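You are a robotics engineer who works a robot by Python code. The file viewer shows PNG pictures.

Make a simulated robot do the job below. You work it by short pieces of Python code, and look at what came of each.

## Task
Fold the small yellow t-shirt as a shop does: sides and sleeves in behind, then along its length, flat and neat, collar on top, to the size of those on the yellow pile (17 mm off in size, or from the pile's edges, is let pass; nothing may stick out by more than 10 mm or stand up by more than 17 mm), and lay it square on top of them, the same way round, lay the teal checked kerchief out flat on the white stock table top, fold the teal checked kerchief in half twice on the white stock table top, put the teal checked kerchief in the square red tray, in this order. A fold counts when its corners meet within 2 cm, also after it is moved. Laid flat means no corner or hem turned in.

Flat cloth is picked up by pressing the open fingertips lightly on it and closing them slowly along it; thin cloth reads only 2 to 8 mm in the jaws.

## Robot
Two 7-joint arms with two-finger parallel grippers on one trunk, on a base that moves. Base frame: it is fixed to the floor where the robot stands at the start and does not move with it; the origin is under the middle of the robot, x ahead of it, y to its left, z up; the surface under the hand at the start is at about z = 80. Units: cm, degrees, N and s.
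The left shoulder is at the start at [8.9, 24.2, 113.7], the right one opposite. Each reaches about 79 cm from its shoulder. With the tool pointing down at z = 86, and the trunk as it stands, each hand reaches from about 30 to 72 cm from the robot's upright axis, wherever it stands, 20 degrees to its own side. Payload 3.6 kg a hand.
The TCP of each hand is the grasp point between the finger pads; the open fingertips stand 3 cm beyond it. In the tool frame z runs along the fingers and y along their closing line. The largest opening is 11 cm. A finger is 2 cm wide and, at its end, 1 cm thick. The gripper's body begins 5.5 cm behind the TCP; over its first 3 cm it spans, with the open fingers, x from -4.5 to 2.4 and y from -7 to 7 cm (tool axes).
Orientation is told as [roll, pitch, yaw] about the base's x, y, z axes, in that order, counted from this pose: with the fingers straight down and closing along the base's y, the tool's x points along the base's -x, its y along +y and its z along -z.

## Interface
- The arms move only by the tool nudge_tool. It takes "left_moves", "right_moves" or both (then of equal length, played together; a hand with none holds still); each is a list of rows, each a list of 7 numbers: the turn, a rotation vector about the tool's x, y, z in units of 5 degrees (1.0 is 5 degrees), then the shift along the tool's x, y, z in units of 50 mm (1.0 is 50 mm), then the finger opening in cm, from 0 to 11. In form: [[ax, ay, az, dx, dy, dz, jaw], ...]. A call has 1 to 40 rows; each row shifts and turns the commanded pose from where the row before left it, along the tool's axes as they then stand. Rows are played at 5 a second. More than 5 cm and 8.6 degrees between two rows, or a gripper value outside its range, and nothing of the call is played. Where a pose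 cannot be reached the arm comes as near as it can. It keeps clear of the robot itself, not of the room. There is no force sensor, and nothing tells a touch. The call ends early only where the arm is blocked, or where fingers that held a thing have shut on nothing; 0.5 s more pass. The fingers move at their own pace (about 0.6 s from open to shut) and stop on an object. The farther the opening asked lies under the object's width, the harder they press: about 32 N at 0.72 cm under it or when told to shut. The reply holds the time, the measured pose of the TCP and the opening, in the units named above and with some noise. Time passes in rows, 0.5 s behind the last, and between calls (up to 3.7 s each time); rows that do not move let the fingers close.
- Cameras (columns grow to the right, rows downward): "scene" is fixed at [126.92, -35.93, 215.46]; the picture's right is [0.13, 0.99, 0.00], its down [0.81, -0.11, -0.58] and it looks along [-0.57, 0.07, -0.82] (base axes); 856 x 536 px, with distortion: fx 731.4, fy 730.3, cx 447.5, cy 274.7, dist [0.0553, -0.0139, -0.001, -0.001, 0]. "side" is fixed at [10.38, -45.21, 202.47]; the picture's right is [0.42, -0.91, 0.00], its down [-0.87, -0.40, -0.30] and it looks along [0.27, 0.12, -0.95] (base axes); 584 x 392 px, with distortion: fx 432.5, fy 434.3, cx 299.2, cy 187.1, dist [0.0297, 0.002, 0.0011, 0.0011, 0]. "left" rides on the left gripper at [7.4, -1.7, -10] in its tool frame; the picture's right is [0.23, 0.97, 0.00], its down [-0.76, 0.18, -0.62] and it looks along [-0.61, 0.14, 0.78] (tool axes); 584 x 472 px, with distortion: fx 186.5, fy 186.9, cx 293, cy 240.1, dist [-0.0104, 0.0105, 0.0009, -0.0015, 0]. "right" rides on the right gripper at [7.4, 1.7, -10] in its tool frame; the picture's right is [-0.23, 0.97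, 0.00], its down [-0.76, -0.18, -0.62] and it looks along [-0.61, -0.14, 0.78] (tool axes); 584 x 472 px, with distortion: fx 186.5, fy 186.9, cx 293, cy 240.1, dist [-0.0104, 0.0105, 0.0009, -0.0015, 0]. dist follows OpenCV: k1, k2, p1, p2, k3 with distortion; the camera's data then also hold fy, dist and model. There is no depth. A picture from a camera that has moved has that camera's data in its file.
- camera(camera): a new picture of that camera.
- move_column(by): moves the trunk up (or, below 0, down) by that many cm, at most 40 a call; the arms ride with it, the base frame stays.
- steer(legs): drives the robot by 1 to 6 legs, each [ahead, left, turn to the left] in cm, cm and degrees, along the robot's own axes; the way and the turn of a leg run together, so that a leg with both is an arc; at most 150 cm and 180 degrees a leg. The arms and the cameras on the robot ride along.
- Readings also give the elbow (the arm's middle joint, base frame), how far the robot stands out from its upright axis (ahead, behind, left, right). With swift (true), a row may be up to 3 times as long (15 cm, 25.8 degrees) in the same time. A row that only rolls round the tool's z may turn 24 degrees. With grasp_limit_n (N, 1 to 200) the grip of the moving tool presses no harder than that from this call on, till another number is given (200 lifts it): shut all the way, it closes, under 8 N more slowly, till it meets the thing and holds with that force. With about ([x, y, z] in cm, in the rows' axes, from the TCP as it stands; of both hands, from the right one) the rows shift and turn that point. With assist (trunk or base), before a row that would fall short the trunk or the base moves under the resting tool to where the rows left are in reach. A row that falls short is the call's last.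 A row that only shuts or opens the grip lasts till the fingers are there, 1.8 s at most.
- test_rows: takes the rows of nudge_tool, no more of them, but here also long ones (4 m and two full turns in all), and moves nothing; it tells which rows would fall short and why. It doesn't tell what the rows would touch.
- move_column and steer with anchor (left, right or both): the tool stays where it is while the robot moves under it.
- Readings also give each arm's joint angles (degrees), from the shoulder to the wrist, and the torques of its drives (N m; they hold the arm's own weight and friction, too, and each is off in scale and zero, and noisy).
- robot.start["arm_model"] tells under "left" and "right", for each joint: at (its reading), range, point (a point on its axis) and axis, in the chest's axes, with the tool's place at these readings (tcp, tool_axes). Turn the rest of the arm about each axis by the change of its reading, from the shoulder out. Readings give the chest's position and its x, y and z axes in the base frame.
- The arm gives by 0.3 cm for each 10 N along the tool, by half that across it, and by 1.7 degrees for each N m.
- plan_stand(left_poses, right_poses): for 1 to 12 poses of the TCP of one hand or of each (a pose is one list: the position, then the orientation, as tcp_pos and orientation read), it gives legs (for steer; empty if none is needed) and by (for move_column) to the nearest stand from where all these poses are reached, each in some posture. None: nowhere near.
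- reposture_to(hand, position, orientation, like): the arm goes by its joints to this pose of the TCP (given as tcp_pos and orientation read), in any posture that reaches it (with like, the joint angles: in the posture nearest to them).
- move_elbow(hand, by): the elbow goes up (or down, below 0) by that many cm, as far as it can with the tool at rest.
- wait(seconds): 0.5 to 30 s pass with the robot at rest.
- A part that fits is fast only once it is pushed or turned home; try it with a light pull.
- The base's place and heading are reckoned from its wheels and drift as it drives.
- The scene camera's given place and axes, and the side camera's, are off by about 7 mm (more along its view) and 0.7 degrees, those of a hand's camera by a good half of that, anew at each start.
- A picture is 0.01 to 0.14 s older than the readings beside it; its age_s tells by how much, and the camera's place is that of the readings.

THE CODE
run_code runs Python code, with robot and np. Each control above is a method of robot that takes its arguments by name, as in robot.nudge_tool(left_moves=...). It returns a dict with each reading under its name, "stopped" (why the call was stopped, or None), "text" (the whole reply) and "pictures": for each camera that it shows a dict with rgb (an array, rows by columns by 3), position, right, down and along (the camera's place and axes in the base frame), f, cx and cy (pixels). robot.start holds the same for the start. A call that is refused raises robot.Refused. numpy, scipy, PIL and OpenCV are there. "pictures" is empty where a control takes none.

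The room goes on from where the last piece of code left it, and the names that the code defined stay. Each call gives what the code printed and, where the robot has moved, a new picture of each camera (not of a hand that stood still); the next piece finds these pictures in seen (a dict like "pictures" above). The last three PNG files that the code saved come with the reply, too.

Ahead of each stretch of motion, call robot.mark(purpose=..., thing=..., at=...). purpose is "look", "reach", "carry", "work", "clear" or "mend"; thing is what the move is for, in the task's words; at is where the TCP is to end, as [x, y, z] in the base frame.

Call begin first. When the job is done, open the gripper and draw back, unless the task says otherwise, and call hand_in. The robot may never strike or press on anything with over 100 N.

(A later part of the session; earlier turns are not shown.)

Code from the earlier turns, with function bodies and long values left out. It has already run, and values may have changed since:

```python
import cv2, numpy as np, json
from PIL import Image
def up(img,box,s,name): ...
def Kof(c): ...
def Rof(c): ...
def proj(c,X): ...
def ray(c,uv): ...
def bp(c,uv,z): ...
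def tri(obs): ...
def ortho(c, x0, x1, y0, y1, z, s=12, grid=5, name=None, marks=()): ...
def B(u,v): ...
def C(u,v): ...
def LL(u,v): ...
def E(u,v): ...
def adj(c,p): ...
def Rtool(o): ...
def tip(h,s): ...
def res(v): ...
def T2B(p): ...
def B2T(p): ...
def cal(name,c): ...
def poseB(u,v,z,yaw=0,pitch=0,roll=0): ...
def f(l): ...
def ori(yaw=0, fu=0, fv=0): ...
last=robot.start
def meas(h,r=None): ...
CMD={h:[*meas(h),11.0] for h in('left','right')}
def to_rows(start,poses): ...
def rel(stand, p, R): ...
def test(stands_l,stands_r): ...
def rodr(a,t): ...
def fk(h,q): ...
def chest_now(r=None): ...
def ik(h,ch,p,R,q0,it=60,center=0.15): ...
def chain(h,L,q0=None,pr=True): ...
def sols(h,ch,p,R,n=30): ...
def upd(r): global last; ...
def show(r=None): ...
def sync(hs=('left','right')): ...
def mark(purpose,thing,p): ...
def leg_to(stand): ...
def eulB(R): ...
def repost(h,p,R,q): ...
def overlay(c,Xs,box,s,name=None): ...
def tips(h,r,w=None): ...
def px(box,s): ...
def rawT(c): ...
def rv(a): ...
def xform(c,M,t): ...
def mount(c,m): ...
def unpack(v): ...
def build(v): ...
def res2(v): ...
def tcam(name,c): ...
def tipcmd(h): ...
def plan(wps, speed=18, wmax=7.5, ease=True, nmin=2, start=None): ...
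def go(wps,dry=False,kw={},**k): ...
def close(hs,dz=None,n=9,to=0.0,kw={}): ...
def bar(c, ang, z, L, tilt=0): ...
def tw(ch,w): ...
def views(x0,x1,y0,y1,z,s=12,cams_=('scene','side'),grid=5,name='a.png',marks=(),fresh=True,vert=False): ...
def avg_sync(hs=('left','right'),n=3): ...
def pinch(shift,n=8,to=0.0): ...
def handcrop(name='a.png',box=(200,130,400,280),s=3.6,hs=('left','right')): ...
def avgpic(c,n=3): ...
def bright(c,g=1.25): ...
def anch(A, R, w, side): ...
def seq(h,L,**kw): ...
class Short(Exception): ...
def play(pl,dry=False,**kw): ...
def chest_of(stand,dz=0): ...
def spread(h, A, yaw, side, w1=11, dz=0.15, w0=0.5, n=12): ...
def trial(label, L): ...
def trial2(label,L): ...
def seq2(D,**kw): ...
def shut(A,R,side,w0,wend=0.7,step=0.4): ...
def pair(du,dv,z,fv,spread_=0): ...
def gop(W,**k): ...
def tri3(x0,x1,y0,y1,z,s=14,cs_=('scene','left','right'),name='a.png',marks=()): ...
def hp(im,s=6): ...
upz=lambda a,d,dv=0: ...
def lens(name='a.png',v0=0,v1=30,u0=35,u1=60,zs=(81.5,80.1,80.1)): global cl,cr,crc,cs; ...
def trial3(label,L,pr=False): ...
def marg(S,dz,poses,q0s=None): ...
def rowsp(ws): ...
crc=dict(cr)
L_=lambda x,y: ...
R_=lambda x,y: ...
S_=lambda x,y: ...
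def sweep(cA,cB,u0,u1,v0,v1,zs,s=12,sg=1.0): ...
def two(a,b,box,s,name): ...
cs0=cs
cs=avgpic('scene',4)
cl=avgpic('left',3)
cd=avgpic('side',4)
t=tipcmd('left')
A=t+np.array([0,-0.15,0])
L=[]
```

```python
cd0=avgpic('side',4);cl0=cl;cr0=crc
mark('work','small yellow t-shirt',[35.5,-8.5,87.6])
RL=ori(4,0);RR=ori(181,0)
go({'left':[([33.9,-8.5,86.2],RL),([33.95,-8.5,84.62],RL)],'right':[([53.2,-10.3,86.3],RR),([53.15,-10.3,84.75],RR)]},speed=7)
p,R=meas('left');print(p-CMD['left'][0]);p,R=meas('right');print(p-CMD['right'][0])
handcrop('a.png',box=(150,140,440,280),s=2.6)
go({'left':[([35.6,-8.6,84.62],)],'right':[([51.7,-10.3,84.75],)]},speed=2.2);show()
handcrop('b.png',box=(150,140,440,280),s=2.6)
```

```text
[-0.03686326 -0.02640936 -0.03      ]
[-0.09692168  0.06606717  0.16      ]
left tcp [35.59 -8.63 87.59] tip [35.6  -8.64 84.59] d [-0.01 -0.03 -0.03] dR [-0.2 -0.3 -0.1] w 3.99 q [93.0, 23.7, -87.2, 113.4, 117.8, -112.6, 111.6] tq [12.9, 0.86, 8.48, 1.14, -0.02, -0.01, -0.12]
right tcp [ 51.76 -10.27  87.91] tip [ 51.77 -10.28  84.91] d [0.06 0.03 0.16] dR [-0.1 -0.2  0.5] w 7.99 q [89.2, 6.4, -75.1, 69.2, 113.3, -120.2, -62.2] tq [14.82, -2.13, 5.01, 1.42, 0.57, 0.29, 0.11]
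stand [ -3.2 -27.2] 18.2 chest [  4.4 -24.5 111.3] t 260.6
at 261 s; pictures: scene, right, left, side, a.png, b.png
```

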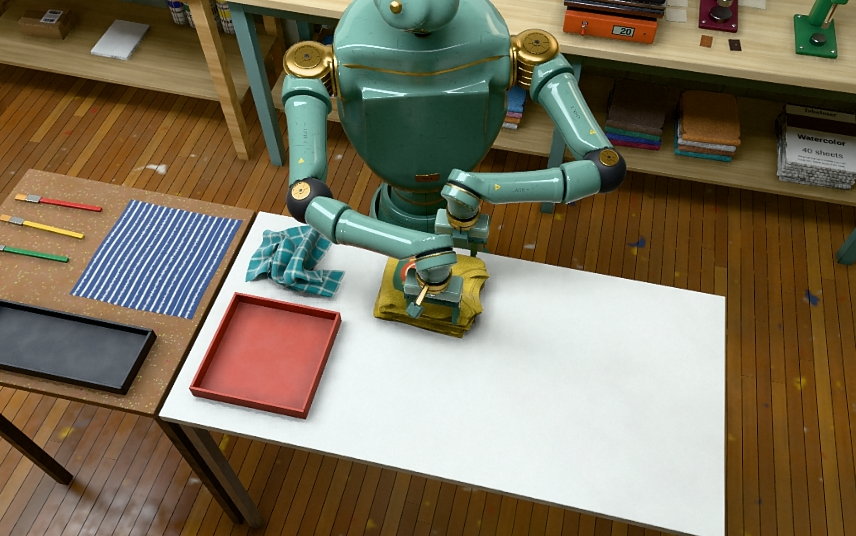

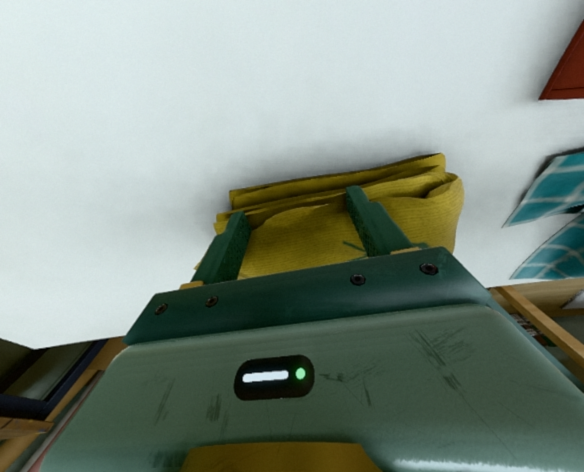

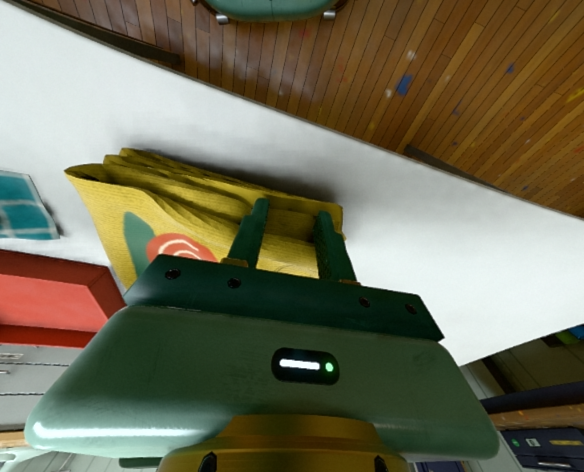

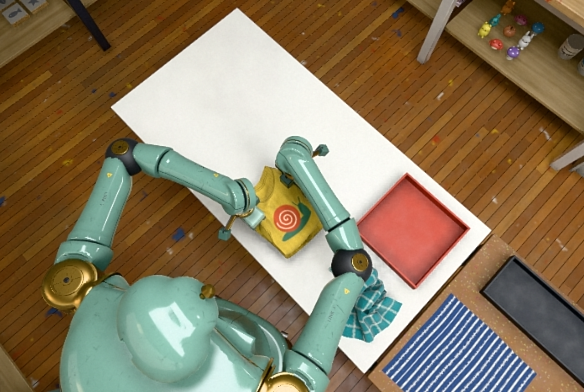

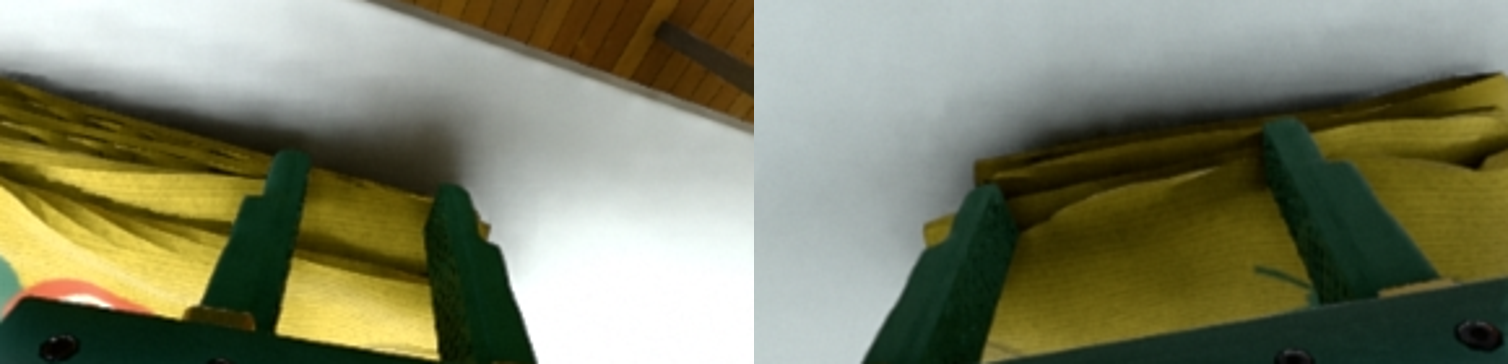

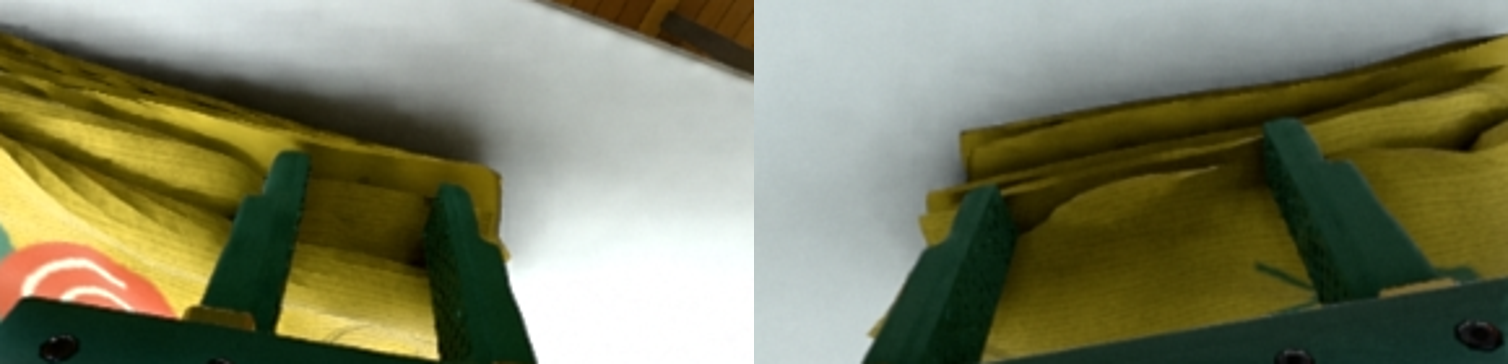

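```python
mark('clear','small yellow t-shirt',[33.5,-8.5,91.5])
go({'left':[([35.45,-8.6,85.6],),([33.7,-8.5,88.5],ori(4,3))],'right':[([51.85,-10.3,85.9],),([53.3,-10.5,88.5],ori(182,-3))]},speed=6)
cl=avgpic('left',4);cr=avgpic('right',4);cs=avgpic('scene',4);cd=avgpic('side',4)
crc=dict(cr);crc['position']=cr['position']+np.array([0.4,-0.8,-0.1])
A_=np.hstack([ortho(c,31,41,-26,0,84.7,28,1) for c in(cl0,cl)]);B_=np.hstack([ortho(bright(c,1.2),47,57,-26,0,84.7,28,1) for c in(cr0,crc)])
C_=np.hstack([ortho(c,31,56,-26,0,85,28,2) for c in(cd0,cd)])
Image.fromarray(np.vstack([B_,A_])).save('a.png');Image.fromarray(C_).save('b.png')
up(cs['rgb'],(365,235,505,345),10,'c.png')
```

```text
at 262 s; pictures: scene, right, left, side, a.png, b.png, c.png
```

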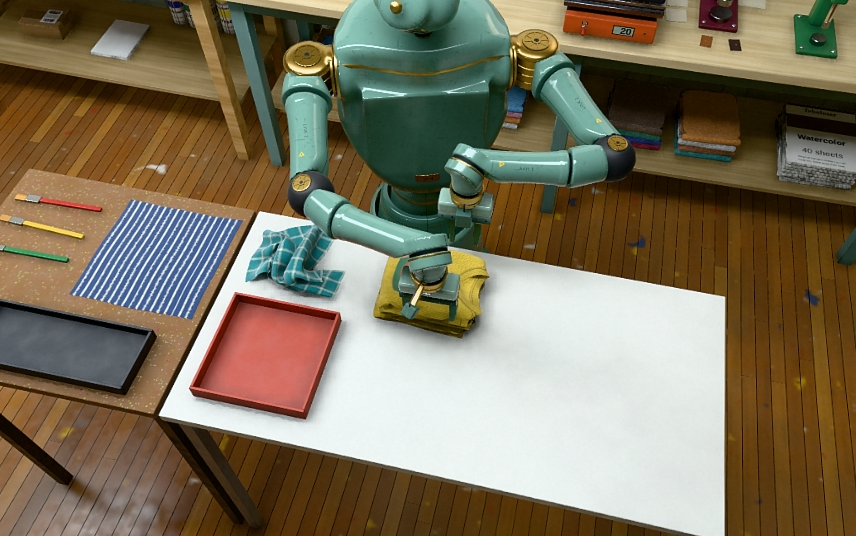

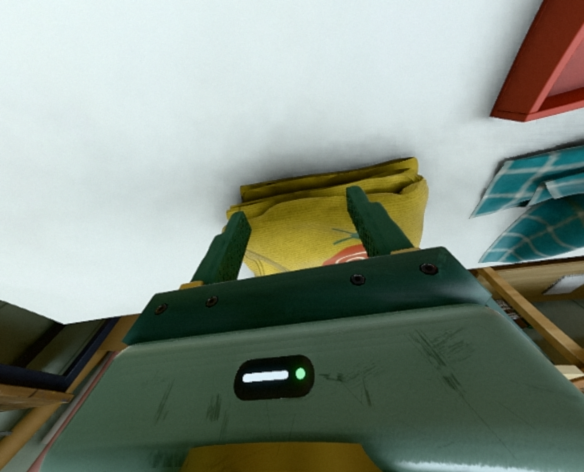

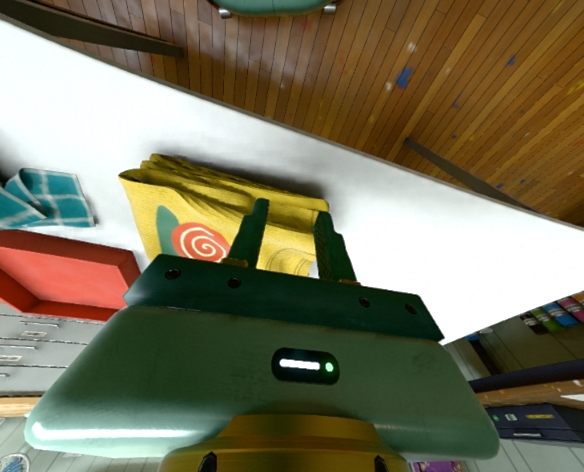

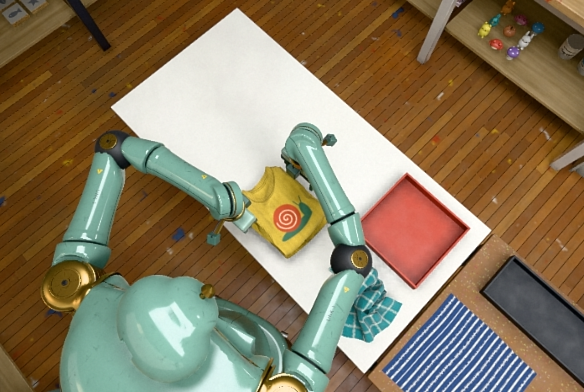

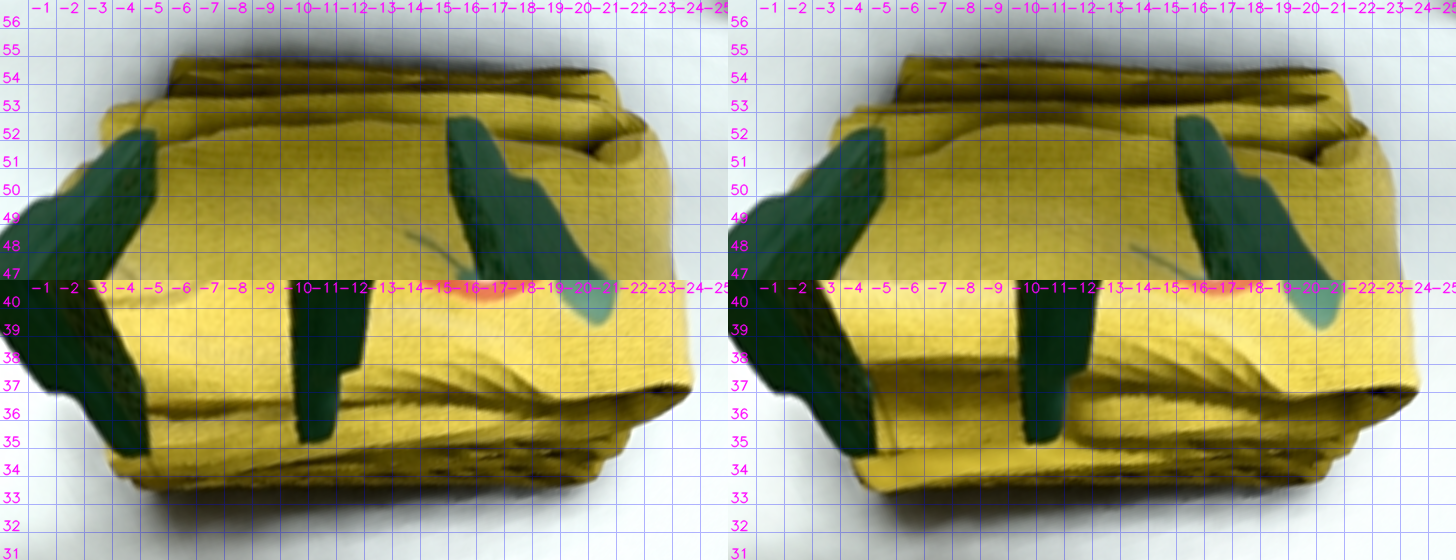

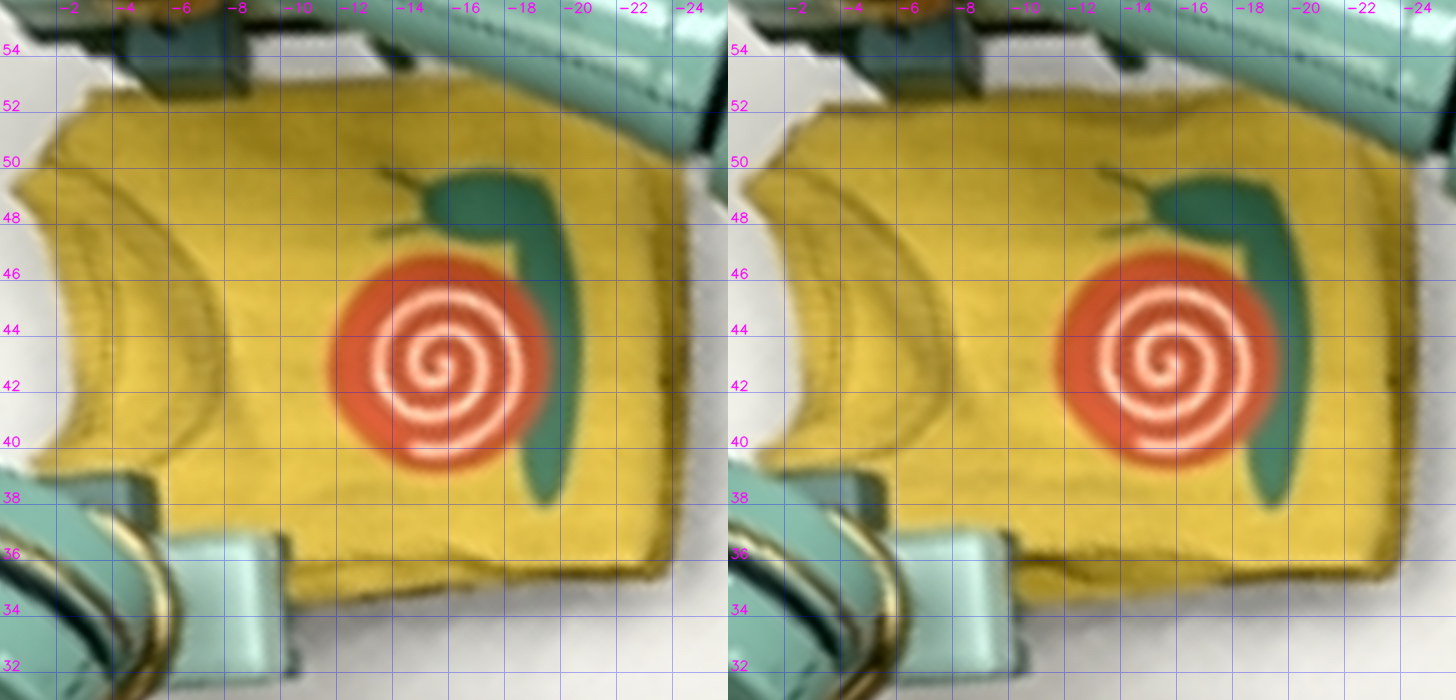

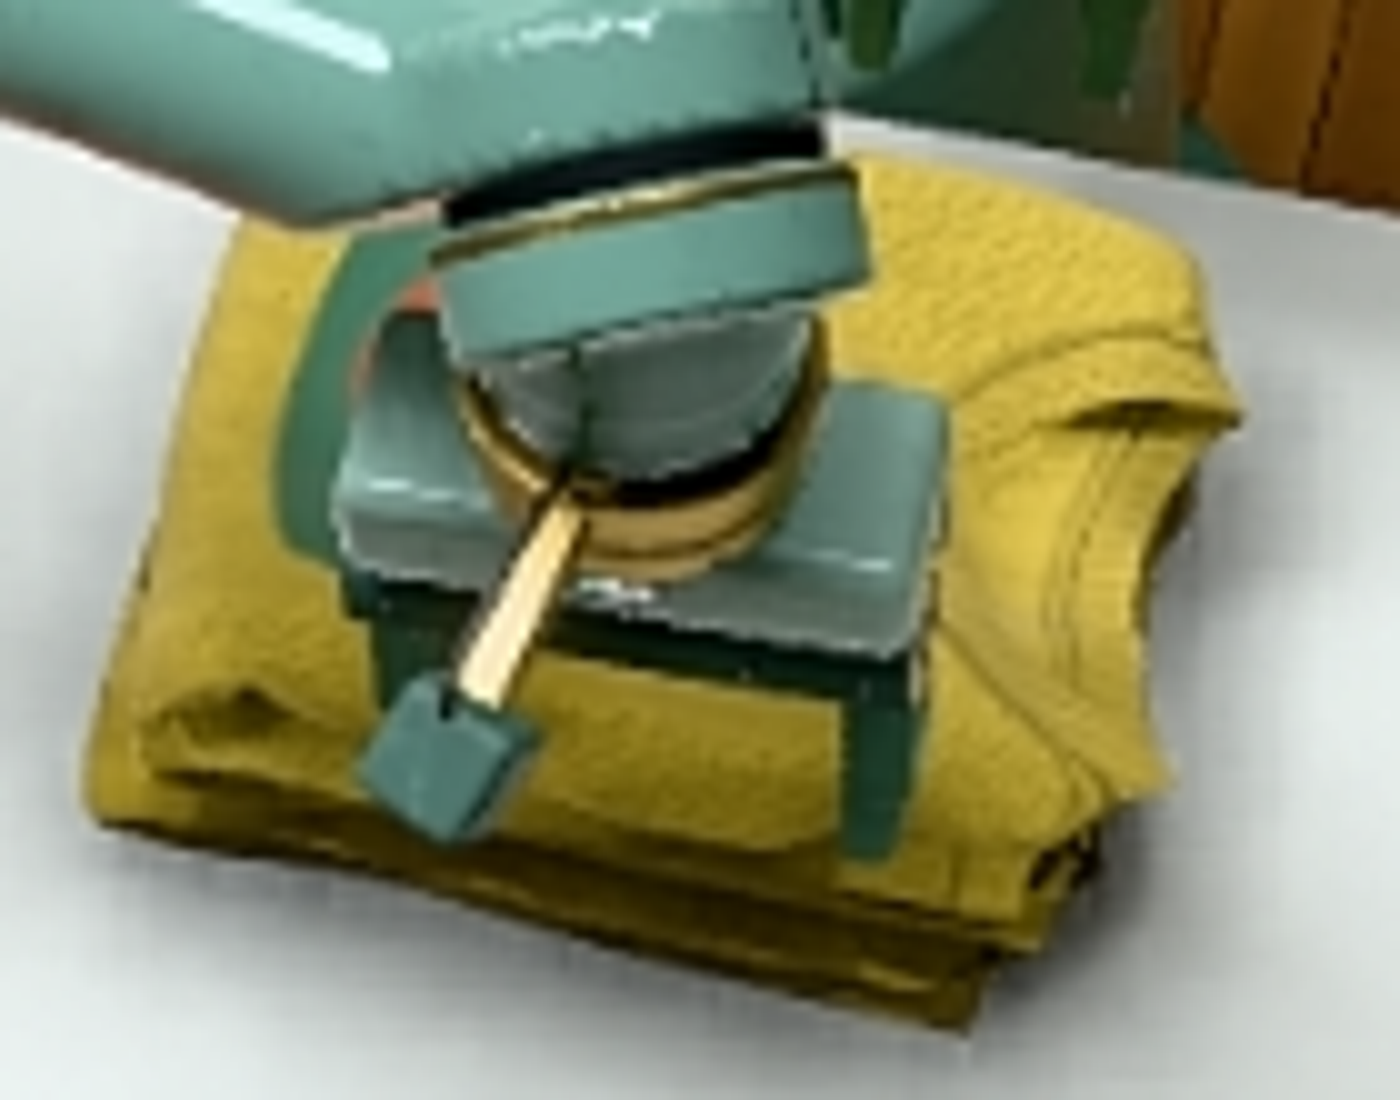

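```python
mark('clear','small yellow t-shirt',[28.5,-13,97])
go({'left':[([28.8,-13,94],ori(3,8))],'right':[([57,-14,94],ori(182,-6))]},speed=14)
cl=avgpic('left',6);cr=avgpic('right',6);cs=avgpic('scene',6);cd=avgpic('side',8)
crc=dict(cr);crc['position']=cr['position']+np.array([0.4,-0.8,-0.1])
ortho(cd,31,56,-26,1,85.3,44,1,name='a.png')
Image.fromarray(np.vstack([np.hstack([ortho(cl,31,56,-26,1,85.3,26,2),ortho(bright(crc,1.2),31,56,-26,1,85.3,26,2)])])).save('b.png')
up(cs['rgb'],(365,235,505,345),10,'c.png')
```

```text
at 264 s; pictures: scene, right, left, side, a.png, b.png, c.png
```

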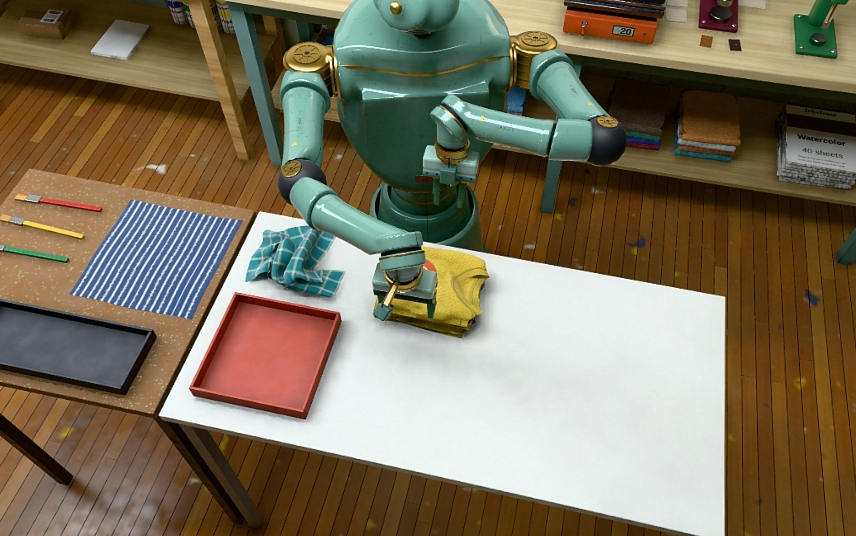

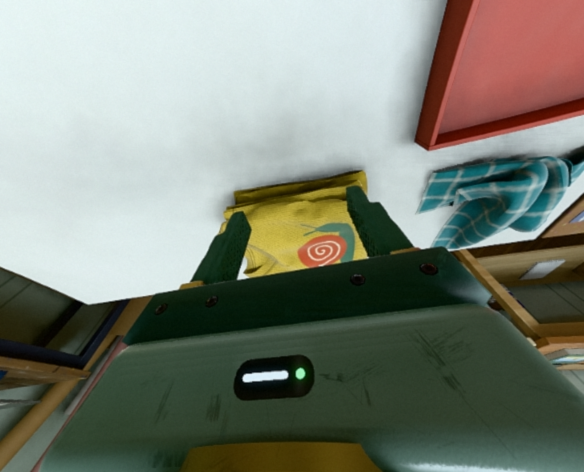

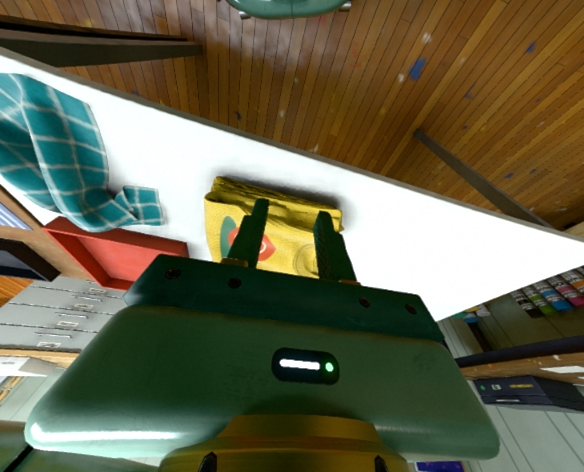

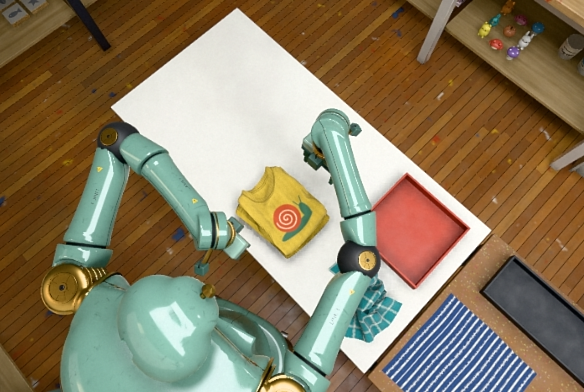

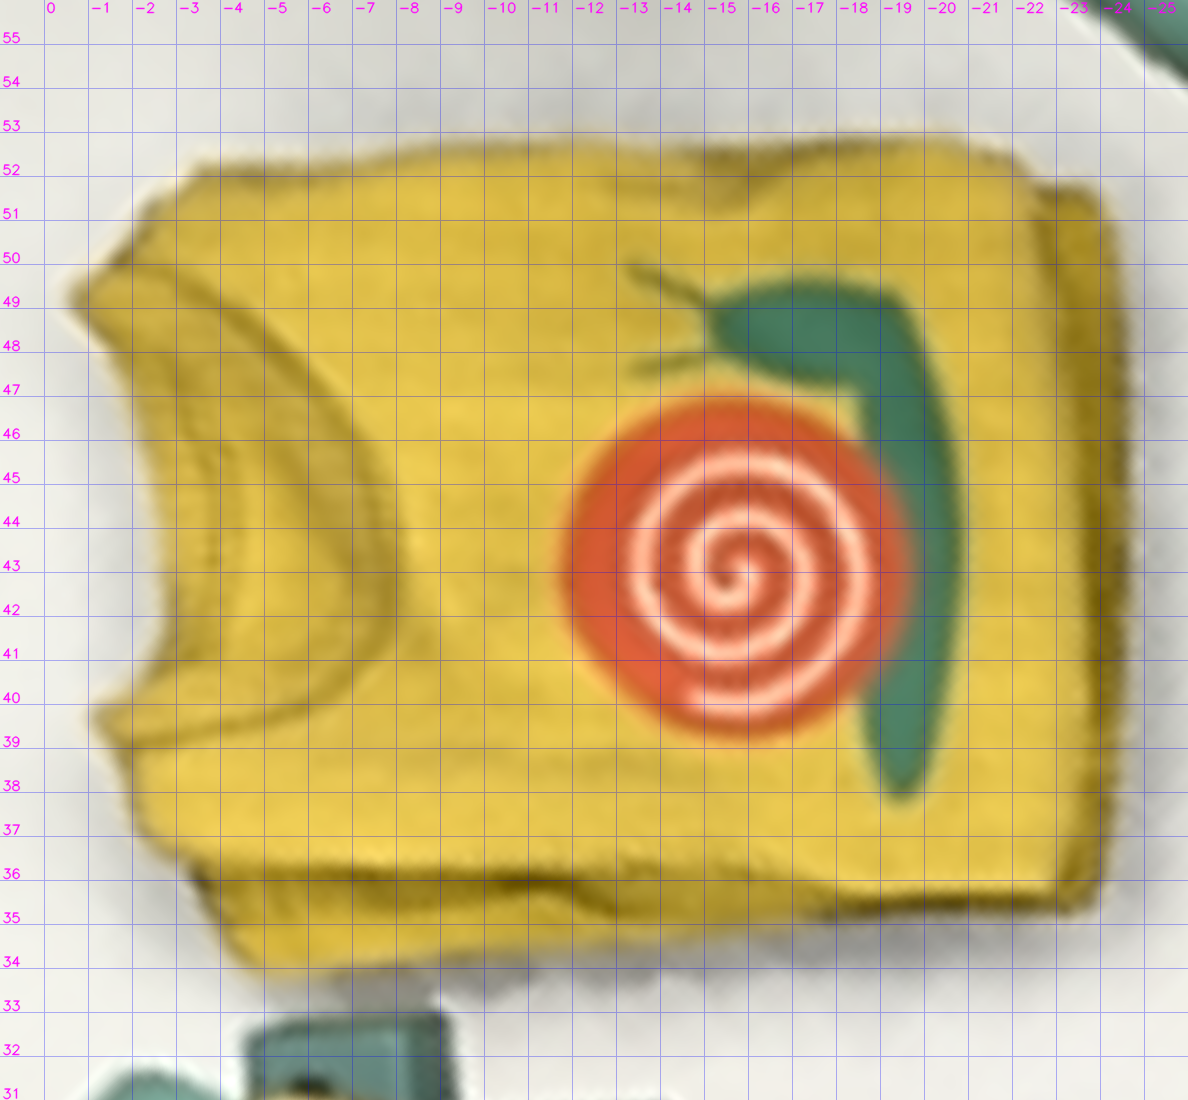

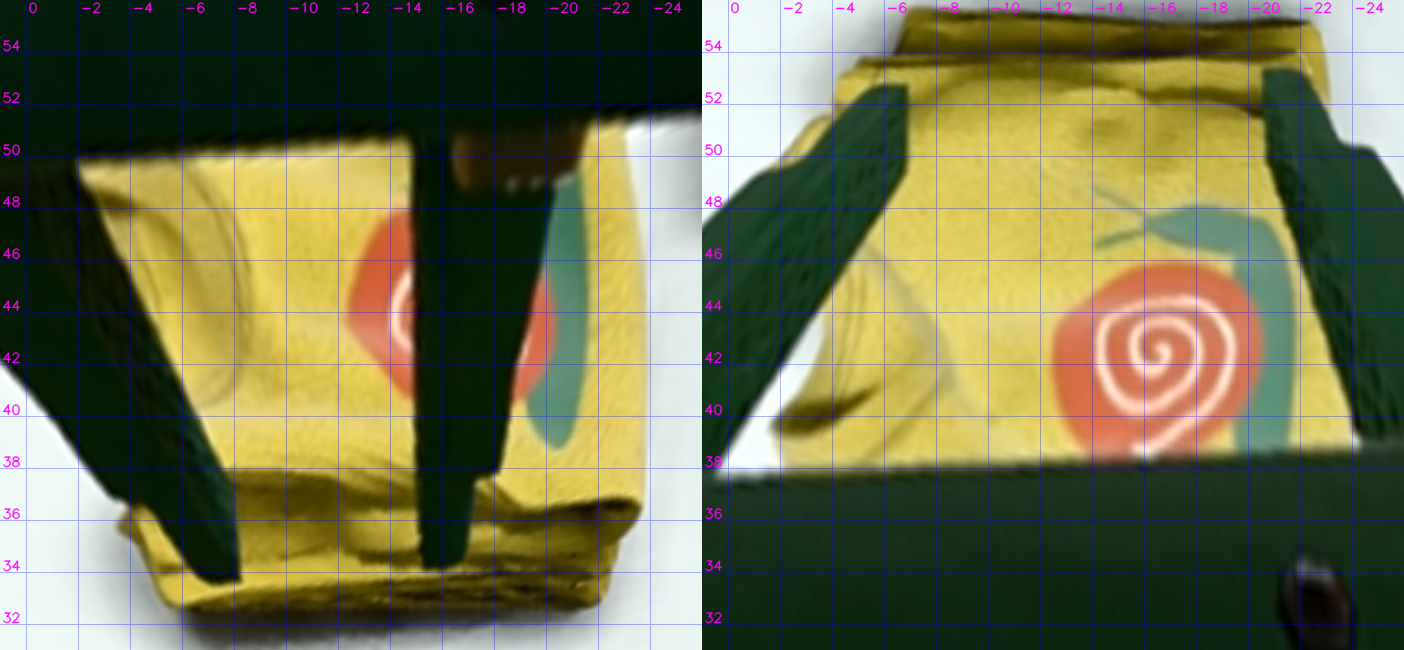

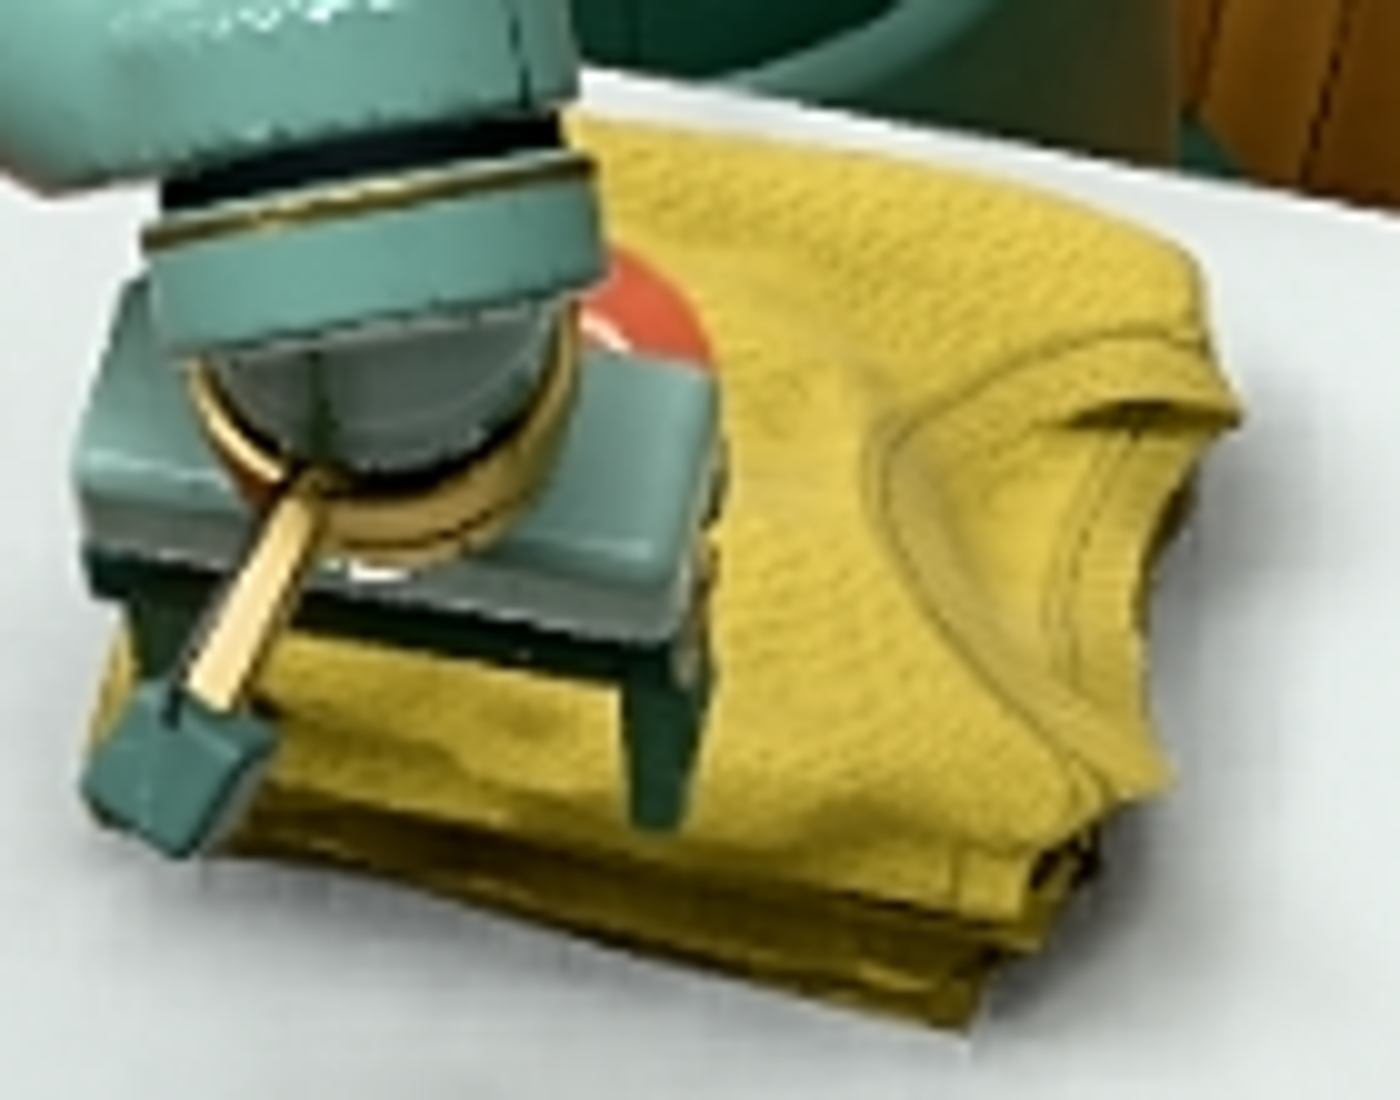

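```python
for x,y in[(1185,258),(1100,215),(1000,185),(900,165),(800,148),(700,135),(600,118)]:
    print([bp(cs,S_(x,y),z)[0,:2].round(1) for z in(85.5,86,86.5,87)])
Z,Q=sweep(cd,crc,35,54,-24,0,np.arange(84,88.5,.1),s=10,sg=.9)
def pz(Z,Q,u1,v1,s,st=15,th=.55):
    for i in range(st//2,Z.shape[0],st): print('%4.1f'%(u1-i/s),' '.join('%4.1f'%Z[i,j] if Q[i,j]>th else '  . ' for j in range(st//2,Z.shape[1],st)))
    print('    ',' '.join('%4.0f'%(v1-j/s) for j in range(st//2,Z.shape[1],st)))
pz(Z,Q,54,0,10)
Z,Q=sweep(cl,crc,35,54,-24,0,np.arange(84,88.5,.1),s=10,sg=.9);pz(Z,Q,54,0,10)
Z,Q=sweep(cd,cs,35,54,-24,0,np.arange(84,88.5,.1),s=10,sg=.9);pz(Z,Q,54,0,10)
up(cl['rgb'],(195,165,355,280),9,'a.png');up(bright(crc,1.15)['rgb'],(215,160,375,280),9,'b.png')
```

```text
[array([36.1, -3.1]), array([36.5, -3.1]), array([36.8, -3. ]), array([37.2, -3. ])]
[array([35.4, -5.2]), array([35.7, -5.1]), array([36.1, -5.1]), array([36.5, -5. ])]
[array([35.1, -7.5]), array([35.4, -7.4]), array([35.8, -7.4]), array([36.2, -7.3])]
[array([35. , -9.7]), array([35.4, -9.7]), array([35.8, -9.6]), array([36.1, -9.5])]
[array([ 35.1, -12. ]), array([ 35.5, -11.9]), array([ 35.8, -11.8]), array([ 36.2, -11.7])]
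[array([ 35.2, -14.2]), array([ 35.6, -14.1]), array([ 36., -14.]), array([ 36.3, -13.9])]
[array([ 35.3, -16.5]), array([ 35.6, -16.4]), array([ 36. , -16.3]), array([ 36.4, -16.2])]
53.3   .    .    .    .    .    .    .    .    .    .    .    .    .    .    .    . 
51.8 86.3   .    .    .    .    .    .    .    .    .    .    .  85.6   .    .    . 
50.3 86.2   .    .    .    .    .    .    .    .    .    .    .    .    .    .    . 
48.8   .    .    .    .    .    .    .    .    .    .    .    .    .    .    .    . 
47.3   .    .    .    .    .    .    .    .    .    .    .    .    .    .    .    . 
45.8   .    .    .    .    .    .    .    .    .    .    .    .    .    .    .    . 
44.3   .    .    .    .    .    .    .    .    .    .    .    .    .    .    .    . 
42.8   .    .    .    .    .    .    .    .    .    .    .    .    .    .    .    . 
41.3   .    .    .    .    .    .    .    .    .    .    .  85.0   .    .    .  84.0
39.8   .    .    .    .    .    .    .    .    .    .    .  85.1   .    .    .  85.1
38.3   .    .    .    .    .    .    .    .    .    .  86.2   .    .    .    .    . 
36.8   .    .    .  84.2 84.1 84.0 84.0 84.0   .    .    .    .    .    .    .    . 
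35.3   .    .    .  84.2 84.1 84.0 84.0 84.0   .    .    .    .    .    .    .    . 
       -1   -2   -4   -5   -7   -8  -10  -11  -13  -14  -16  -17  -19  -20  -22  -23
53.3   .    .    .    .    .    .    .    .    .    .    .    .    .    .    .    . 
51.8   .    .    .    .    .    .    .    .    .    .    .    .    .    .    .    . 
50.3   .    .    .    .    .    .    .    .    .    .    .    .    .    .    .    . 
48.8   .    .    .    .    .    .    .    .    .    .    .    .    .    .    .    . 
47.3   .    .    .    .    .    .    .    .    .    .    .    .    .    .    .    . 
45.8   .    .    .    .    .    .    .    .    .    .    .    .    .    .    .    . 
44.3   .    .    .    .    .    .    .  86.3 86.1   .    .    .    .    .    .    . 
42.8   .    .    .    .    .    .    .    .    .    .    .    .    .    .    .    . 
41.3   .    .    .    .    .    .    .    .    .    .    .    .    .    .    .    . 
39.8   .    .    .    .    .    .    .    .    .    .    .    .    .    .    .    . 
38.3   .    .    .    .    .    .  85.1   .    .    .    .    .    .    .  84.4 84.4
36.8   .    .    .    .    .    .    .    .    .    .    .    .    .  84.3 84.4   . 
35.3   .    .    .    .    .    .    .    .    .    .    .    .    .    .    .    . 
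       -1   -2   -4   -5   -7   -8  -10  -11  -13  -14  -16  -17  -19  -20  -22  -23
53.3   .    .    .    .    .    .    .    .    .    .    .    .    .    .    .    . 
51.8   .    .    .    .    .    .    .    .    .    .    .    .    .    .    .    . 
50.3   .    .    .    .    .    .    .    .    .    .    .  85.1   .    .    .    . 
48.8   .    .  86.2 86.4 86.6   .    .    .    .    .    .    .    .    .    .    . 
47.3   .    .    .  86.4 86.5   .    .    .    .    .    .    .    .    .    .    . 
45.8   .    .    .    .  86.3   .    .    .    .    .    .    .    .    .    .    . 
44.3   .    .    .    .    .  87.2   .    .    .    .    .    .    .    .    .    . 
42.8   .    .    .    .    .    .    .    .    .    .    .    .    .    .    .    . 
41.3   .    .    .    .    .    .    .    .    .    .    .    .    .    .    .    . 
39.8   .    .    .    .    .    .    .    .  86.1   .    .    .    .    .    .    . 
38.3   .    .    .    .    .    .    .    .    .    .    .    .    .    .    .    . 
36.8   .    .    .    .  88.4 88.4 88.3 88.3 88.3   .    .    .    .    .    .    . 
35.3   .    .    .    .  88.4 88.4 88.3 88.2 88.2   .  88.4   .    .    .    .    . 
       -1   -2   -4   -5   -7   -8  -10  -11  -13  -14  -16  -17  -19  -20  -22  -23
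at 264 s; pictures: a.png, b.png
```

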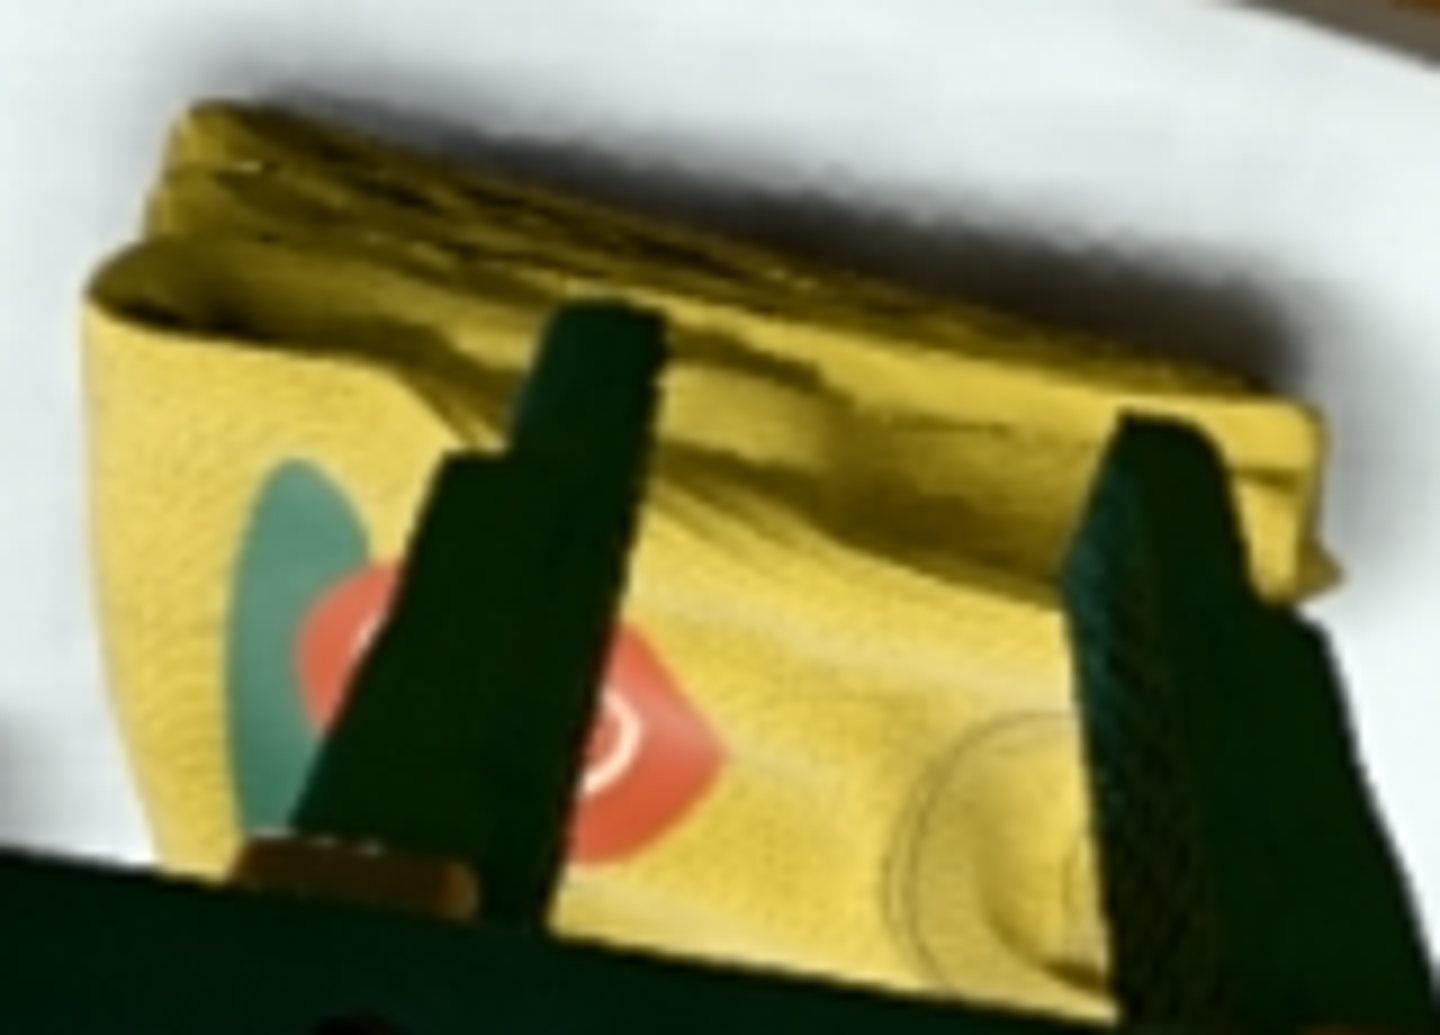

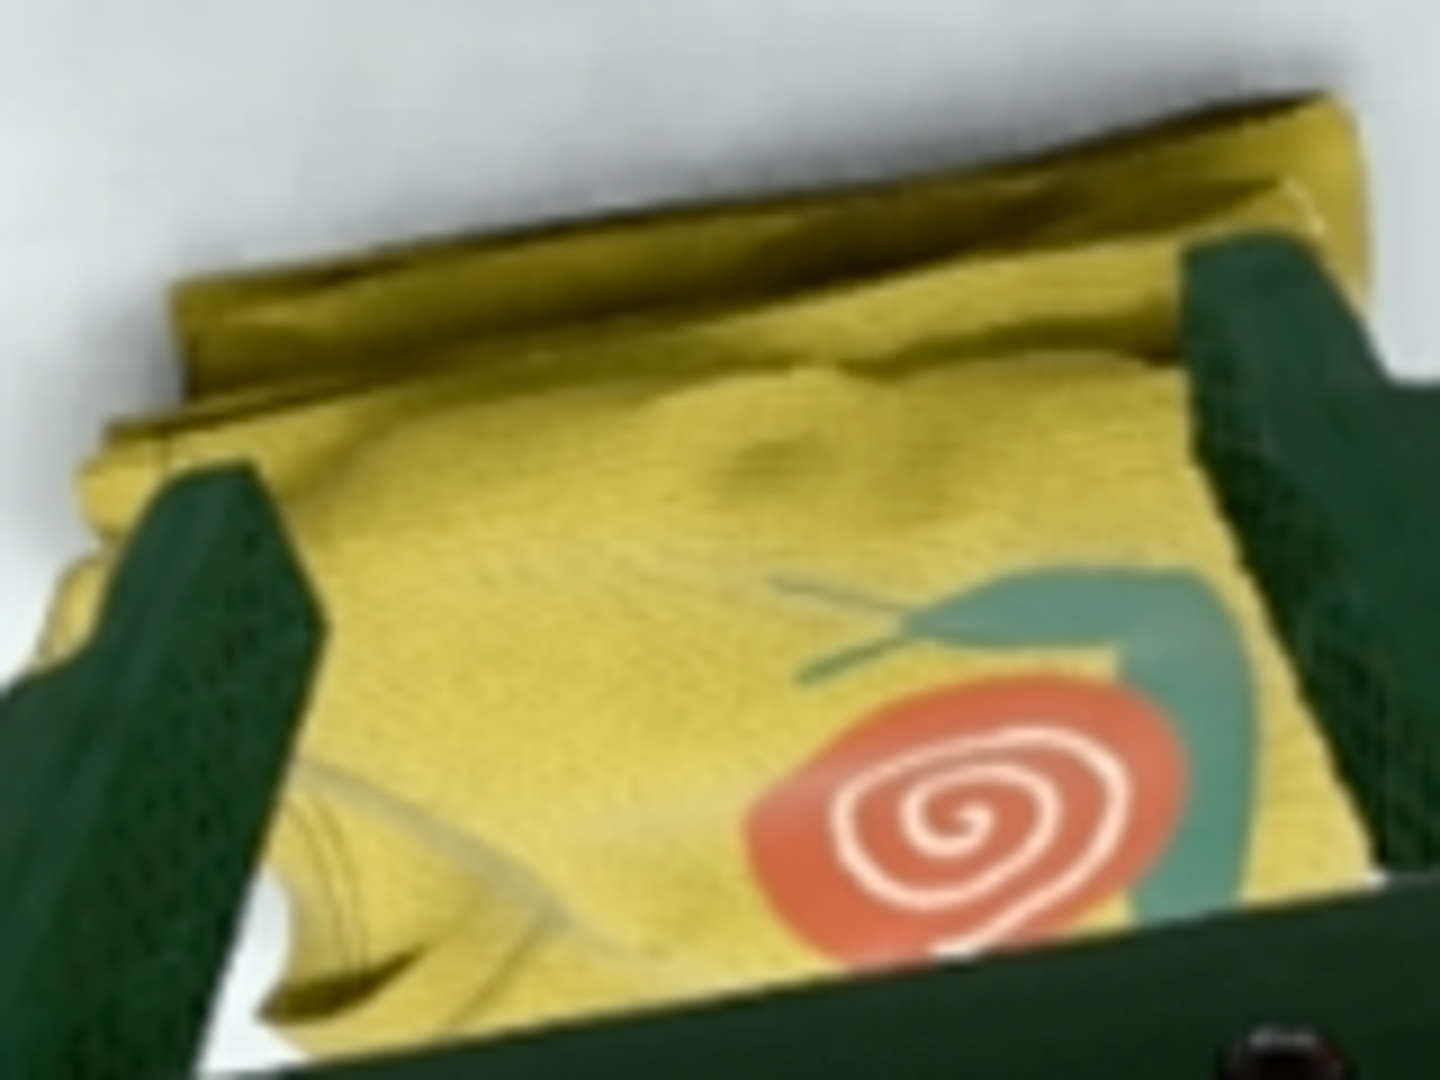

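```python
mark('reach','small yellow t-shirt',[37.8,-10,95])
go({'left':[([36.5,-13.5,94],ori(3,4),6)],'right':[([51,-15,94],ori(182,-4),6)]},speed=12)
l1_=avgpic('left',8);r1_=avgpic('right',8)
go({'left':[([37.8,-10,92.5],ori(3,4),6)],'right':[([49.7,-11.3,92.5],ori(182,-4),6)]},speed=10)
l2_=avgpic('left',8);r2_=avgpic('right',8)
def sweep2(cA,cB,u0,u1,v0,v1,zs,s=12,sg=.7):
    sc=[]
    def prep(c,z):
        im=ortho(c,u0,u1,v0,v1,z,s,0).astype(np.float32);m=((im[...,0]>im[...,1]*.95)&(im[...,2]<im[...,0]*.85)&(im[...,0]>50)).astype(np.float32)
        m=cv2.erode(m,np.ones((5,5)));a=im[...,:2].mean(2);Gm=cv2.GaussianBlur(m,(0,0),4)+1e-3
        return (a-cv2.GaussianBlur(a*m,(0,0),4)/Gm)*m,m
    for z in zs:
        a,ma=prep(cA,z);b,mb=prep(cB,z);m=ma*mb;a=np.clip(a,-6,6)*m;b=np.clip(b,-6,6)*m
        G=lambda x:cv2.GaussianBlur(x,(0,0),sg*s)
        sc.append(G(a*b)/np.sqrt(G(a*a)*G(b*b)+1e-2)*(G(m)>.5))
    sc=np.array(sc);return np.array(zs)[sc.argmax(0)],sc.max(0)
for a_,b_ in((l1_,l2_),(r1_,r2_)):
    Z,Q=sweep2(a_,b_,34,54,-24,0,np.arange(83.5,89,.1));pz(Z,Q,54,0,12,st=18,th=.5)
up(l2_['rgb'],(130,110,400,280),5,'a.png');up(bright(r2_,1.15)['rgb'],(170,110,440,280),5,'b.png')
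```

```text
53.2   .    .    .    .  85.2 84.9 84.9 84.9   .  84.5   .    .    .    .    .    . 
51.8   .    .  85.4   .  86.3 86.6 86.5   .    .    .    .    .    .    .    .    . 
50.2   .    .  86.1 85.7   .  86.8   .    .    .    .    .    .    .    .    .    . 
48.8   .    .    .  86.8 86.7   .    .    .    .    .    .    .    .    .    .    . 
47.2   .    .    .  87.4 87.1 87.1   .  86.3   .    .    .    .    .    .    .    . 
45.8   .    .    .    .  86.7 87.0 86.9 86.7 86.0   .    .    .    .    .  86.3   . 
44.2   .    .    .    .    .  86.7 86.8 86.0 85.8   .    .    .    .    .  86.0 86.0
42.8   .    .    .    .    .  86.2 86.5 86.3 86.2   .  85.8 85.0   .    .  86.1 86.0
41.2   .  84.0 84.5 84.0 84.9 85.3 86.3 86.6 86.6 86.1 86.4 85.3 85.0   .  86.1 86.1
39.8   .  85.3 86.1 86.1 86.0 85.7 86.4   .  86.8 86.6 86.5 85.7 85.6   .  86.3 86.1
38.2   .    .  86.6 87.3 83.6 83.9 83.5 83.6 84.3 87.2 87.3 86.5 86.1 85.9 86.3 86.2
36.8   .    .  85.1 84.9 84.6 85.4 84.6 84.8 83.9 83.5 83.5 87.0 86.4 86.2 85.3 84.9
35.2   .    .    .  84.1 83.7 83.5 84.4 84.4 84.7 83.5 83.7 84.1 83.9 84.8 86.6   . 
       -1   -2   -4   -5   -7   -8  -10  -11  -13  -14  -16  -17  -19  -20  -22  -23
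53.2   .    .    .    .  88.1 84.1 84.5 84.5 85.1 86.5 86.9 86.5 86.3   .    .    . 
51.8   .    .  84.7 84.7 86.4 83.7 86.4 83.5 84.2 85.4 84.6 83.5 84.2 87.3   .    . 
50.2   .  86.0 86.5 86.8 87.0 86.7 86.5 86.5 86.6 86.6 87.1 87.2 87.4 87.3   .    . 
48.8   .  86.1 86.4 86.9 87.1 86.9 86.6 86.4 86.4 86.6 86.5   .    .  87.1 86.8   . 
47.2   .  85.6 85.9 86.7 87.1   .  86.8 86.6 86.5 86.7   .    .    .    .  86.7   . 
45.8   .  84.9   .    .    .    .  86.8 86.8 86.7 86.6   .    .    .    .    .    . 
44.2   .    .    .    .    .    .  86.6 86.4 86.2 86.1   .    .    .    .    .    . 
42.8   .    .    .    .    .    .  86.4 86.1 86.0 85.9   .    .    .    .    .    . 
41.2   .    .    .    .    .  85.7 86.3 86.3 86.2 85.9   .    .    .    .    .    . 
39.8   .    .    .    .    .    .  86.8 86.0 86.3 86.2 86.6   .    .    .    .    . 
38.2   .    .    .    .    .    .  86.5   .  85.7 86.2 86.3   .    .    .    .    . 
36.8   .    .    .    .    .    .    .    .  84.5 84.8 87.3   .    .    .    .    . 
35.2   .    .    .  85.9   .    .    .    .    .  85.7 86.3   .    .    .    .    . 
       -1   -2   -4   -5   -7   -8  -10  -11  -13  -14  -16  -17  -19  -20  -22  -23
at 267 s; pictures: scene, right, left, side, a.png, b.png
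```

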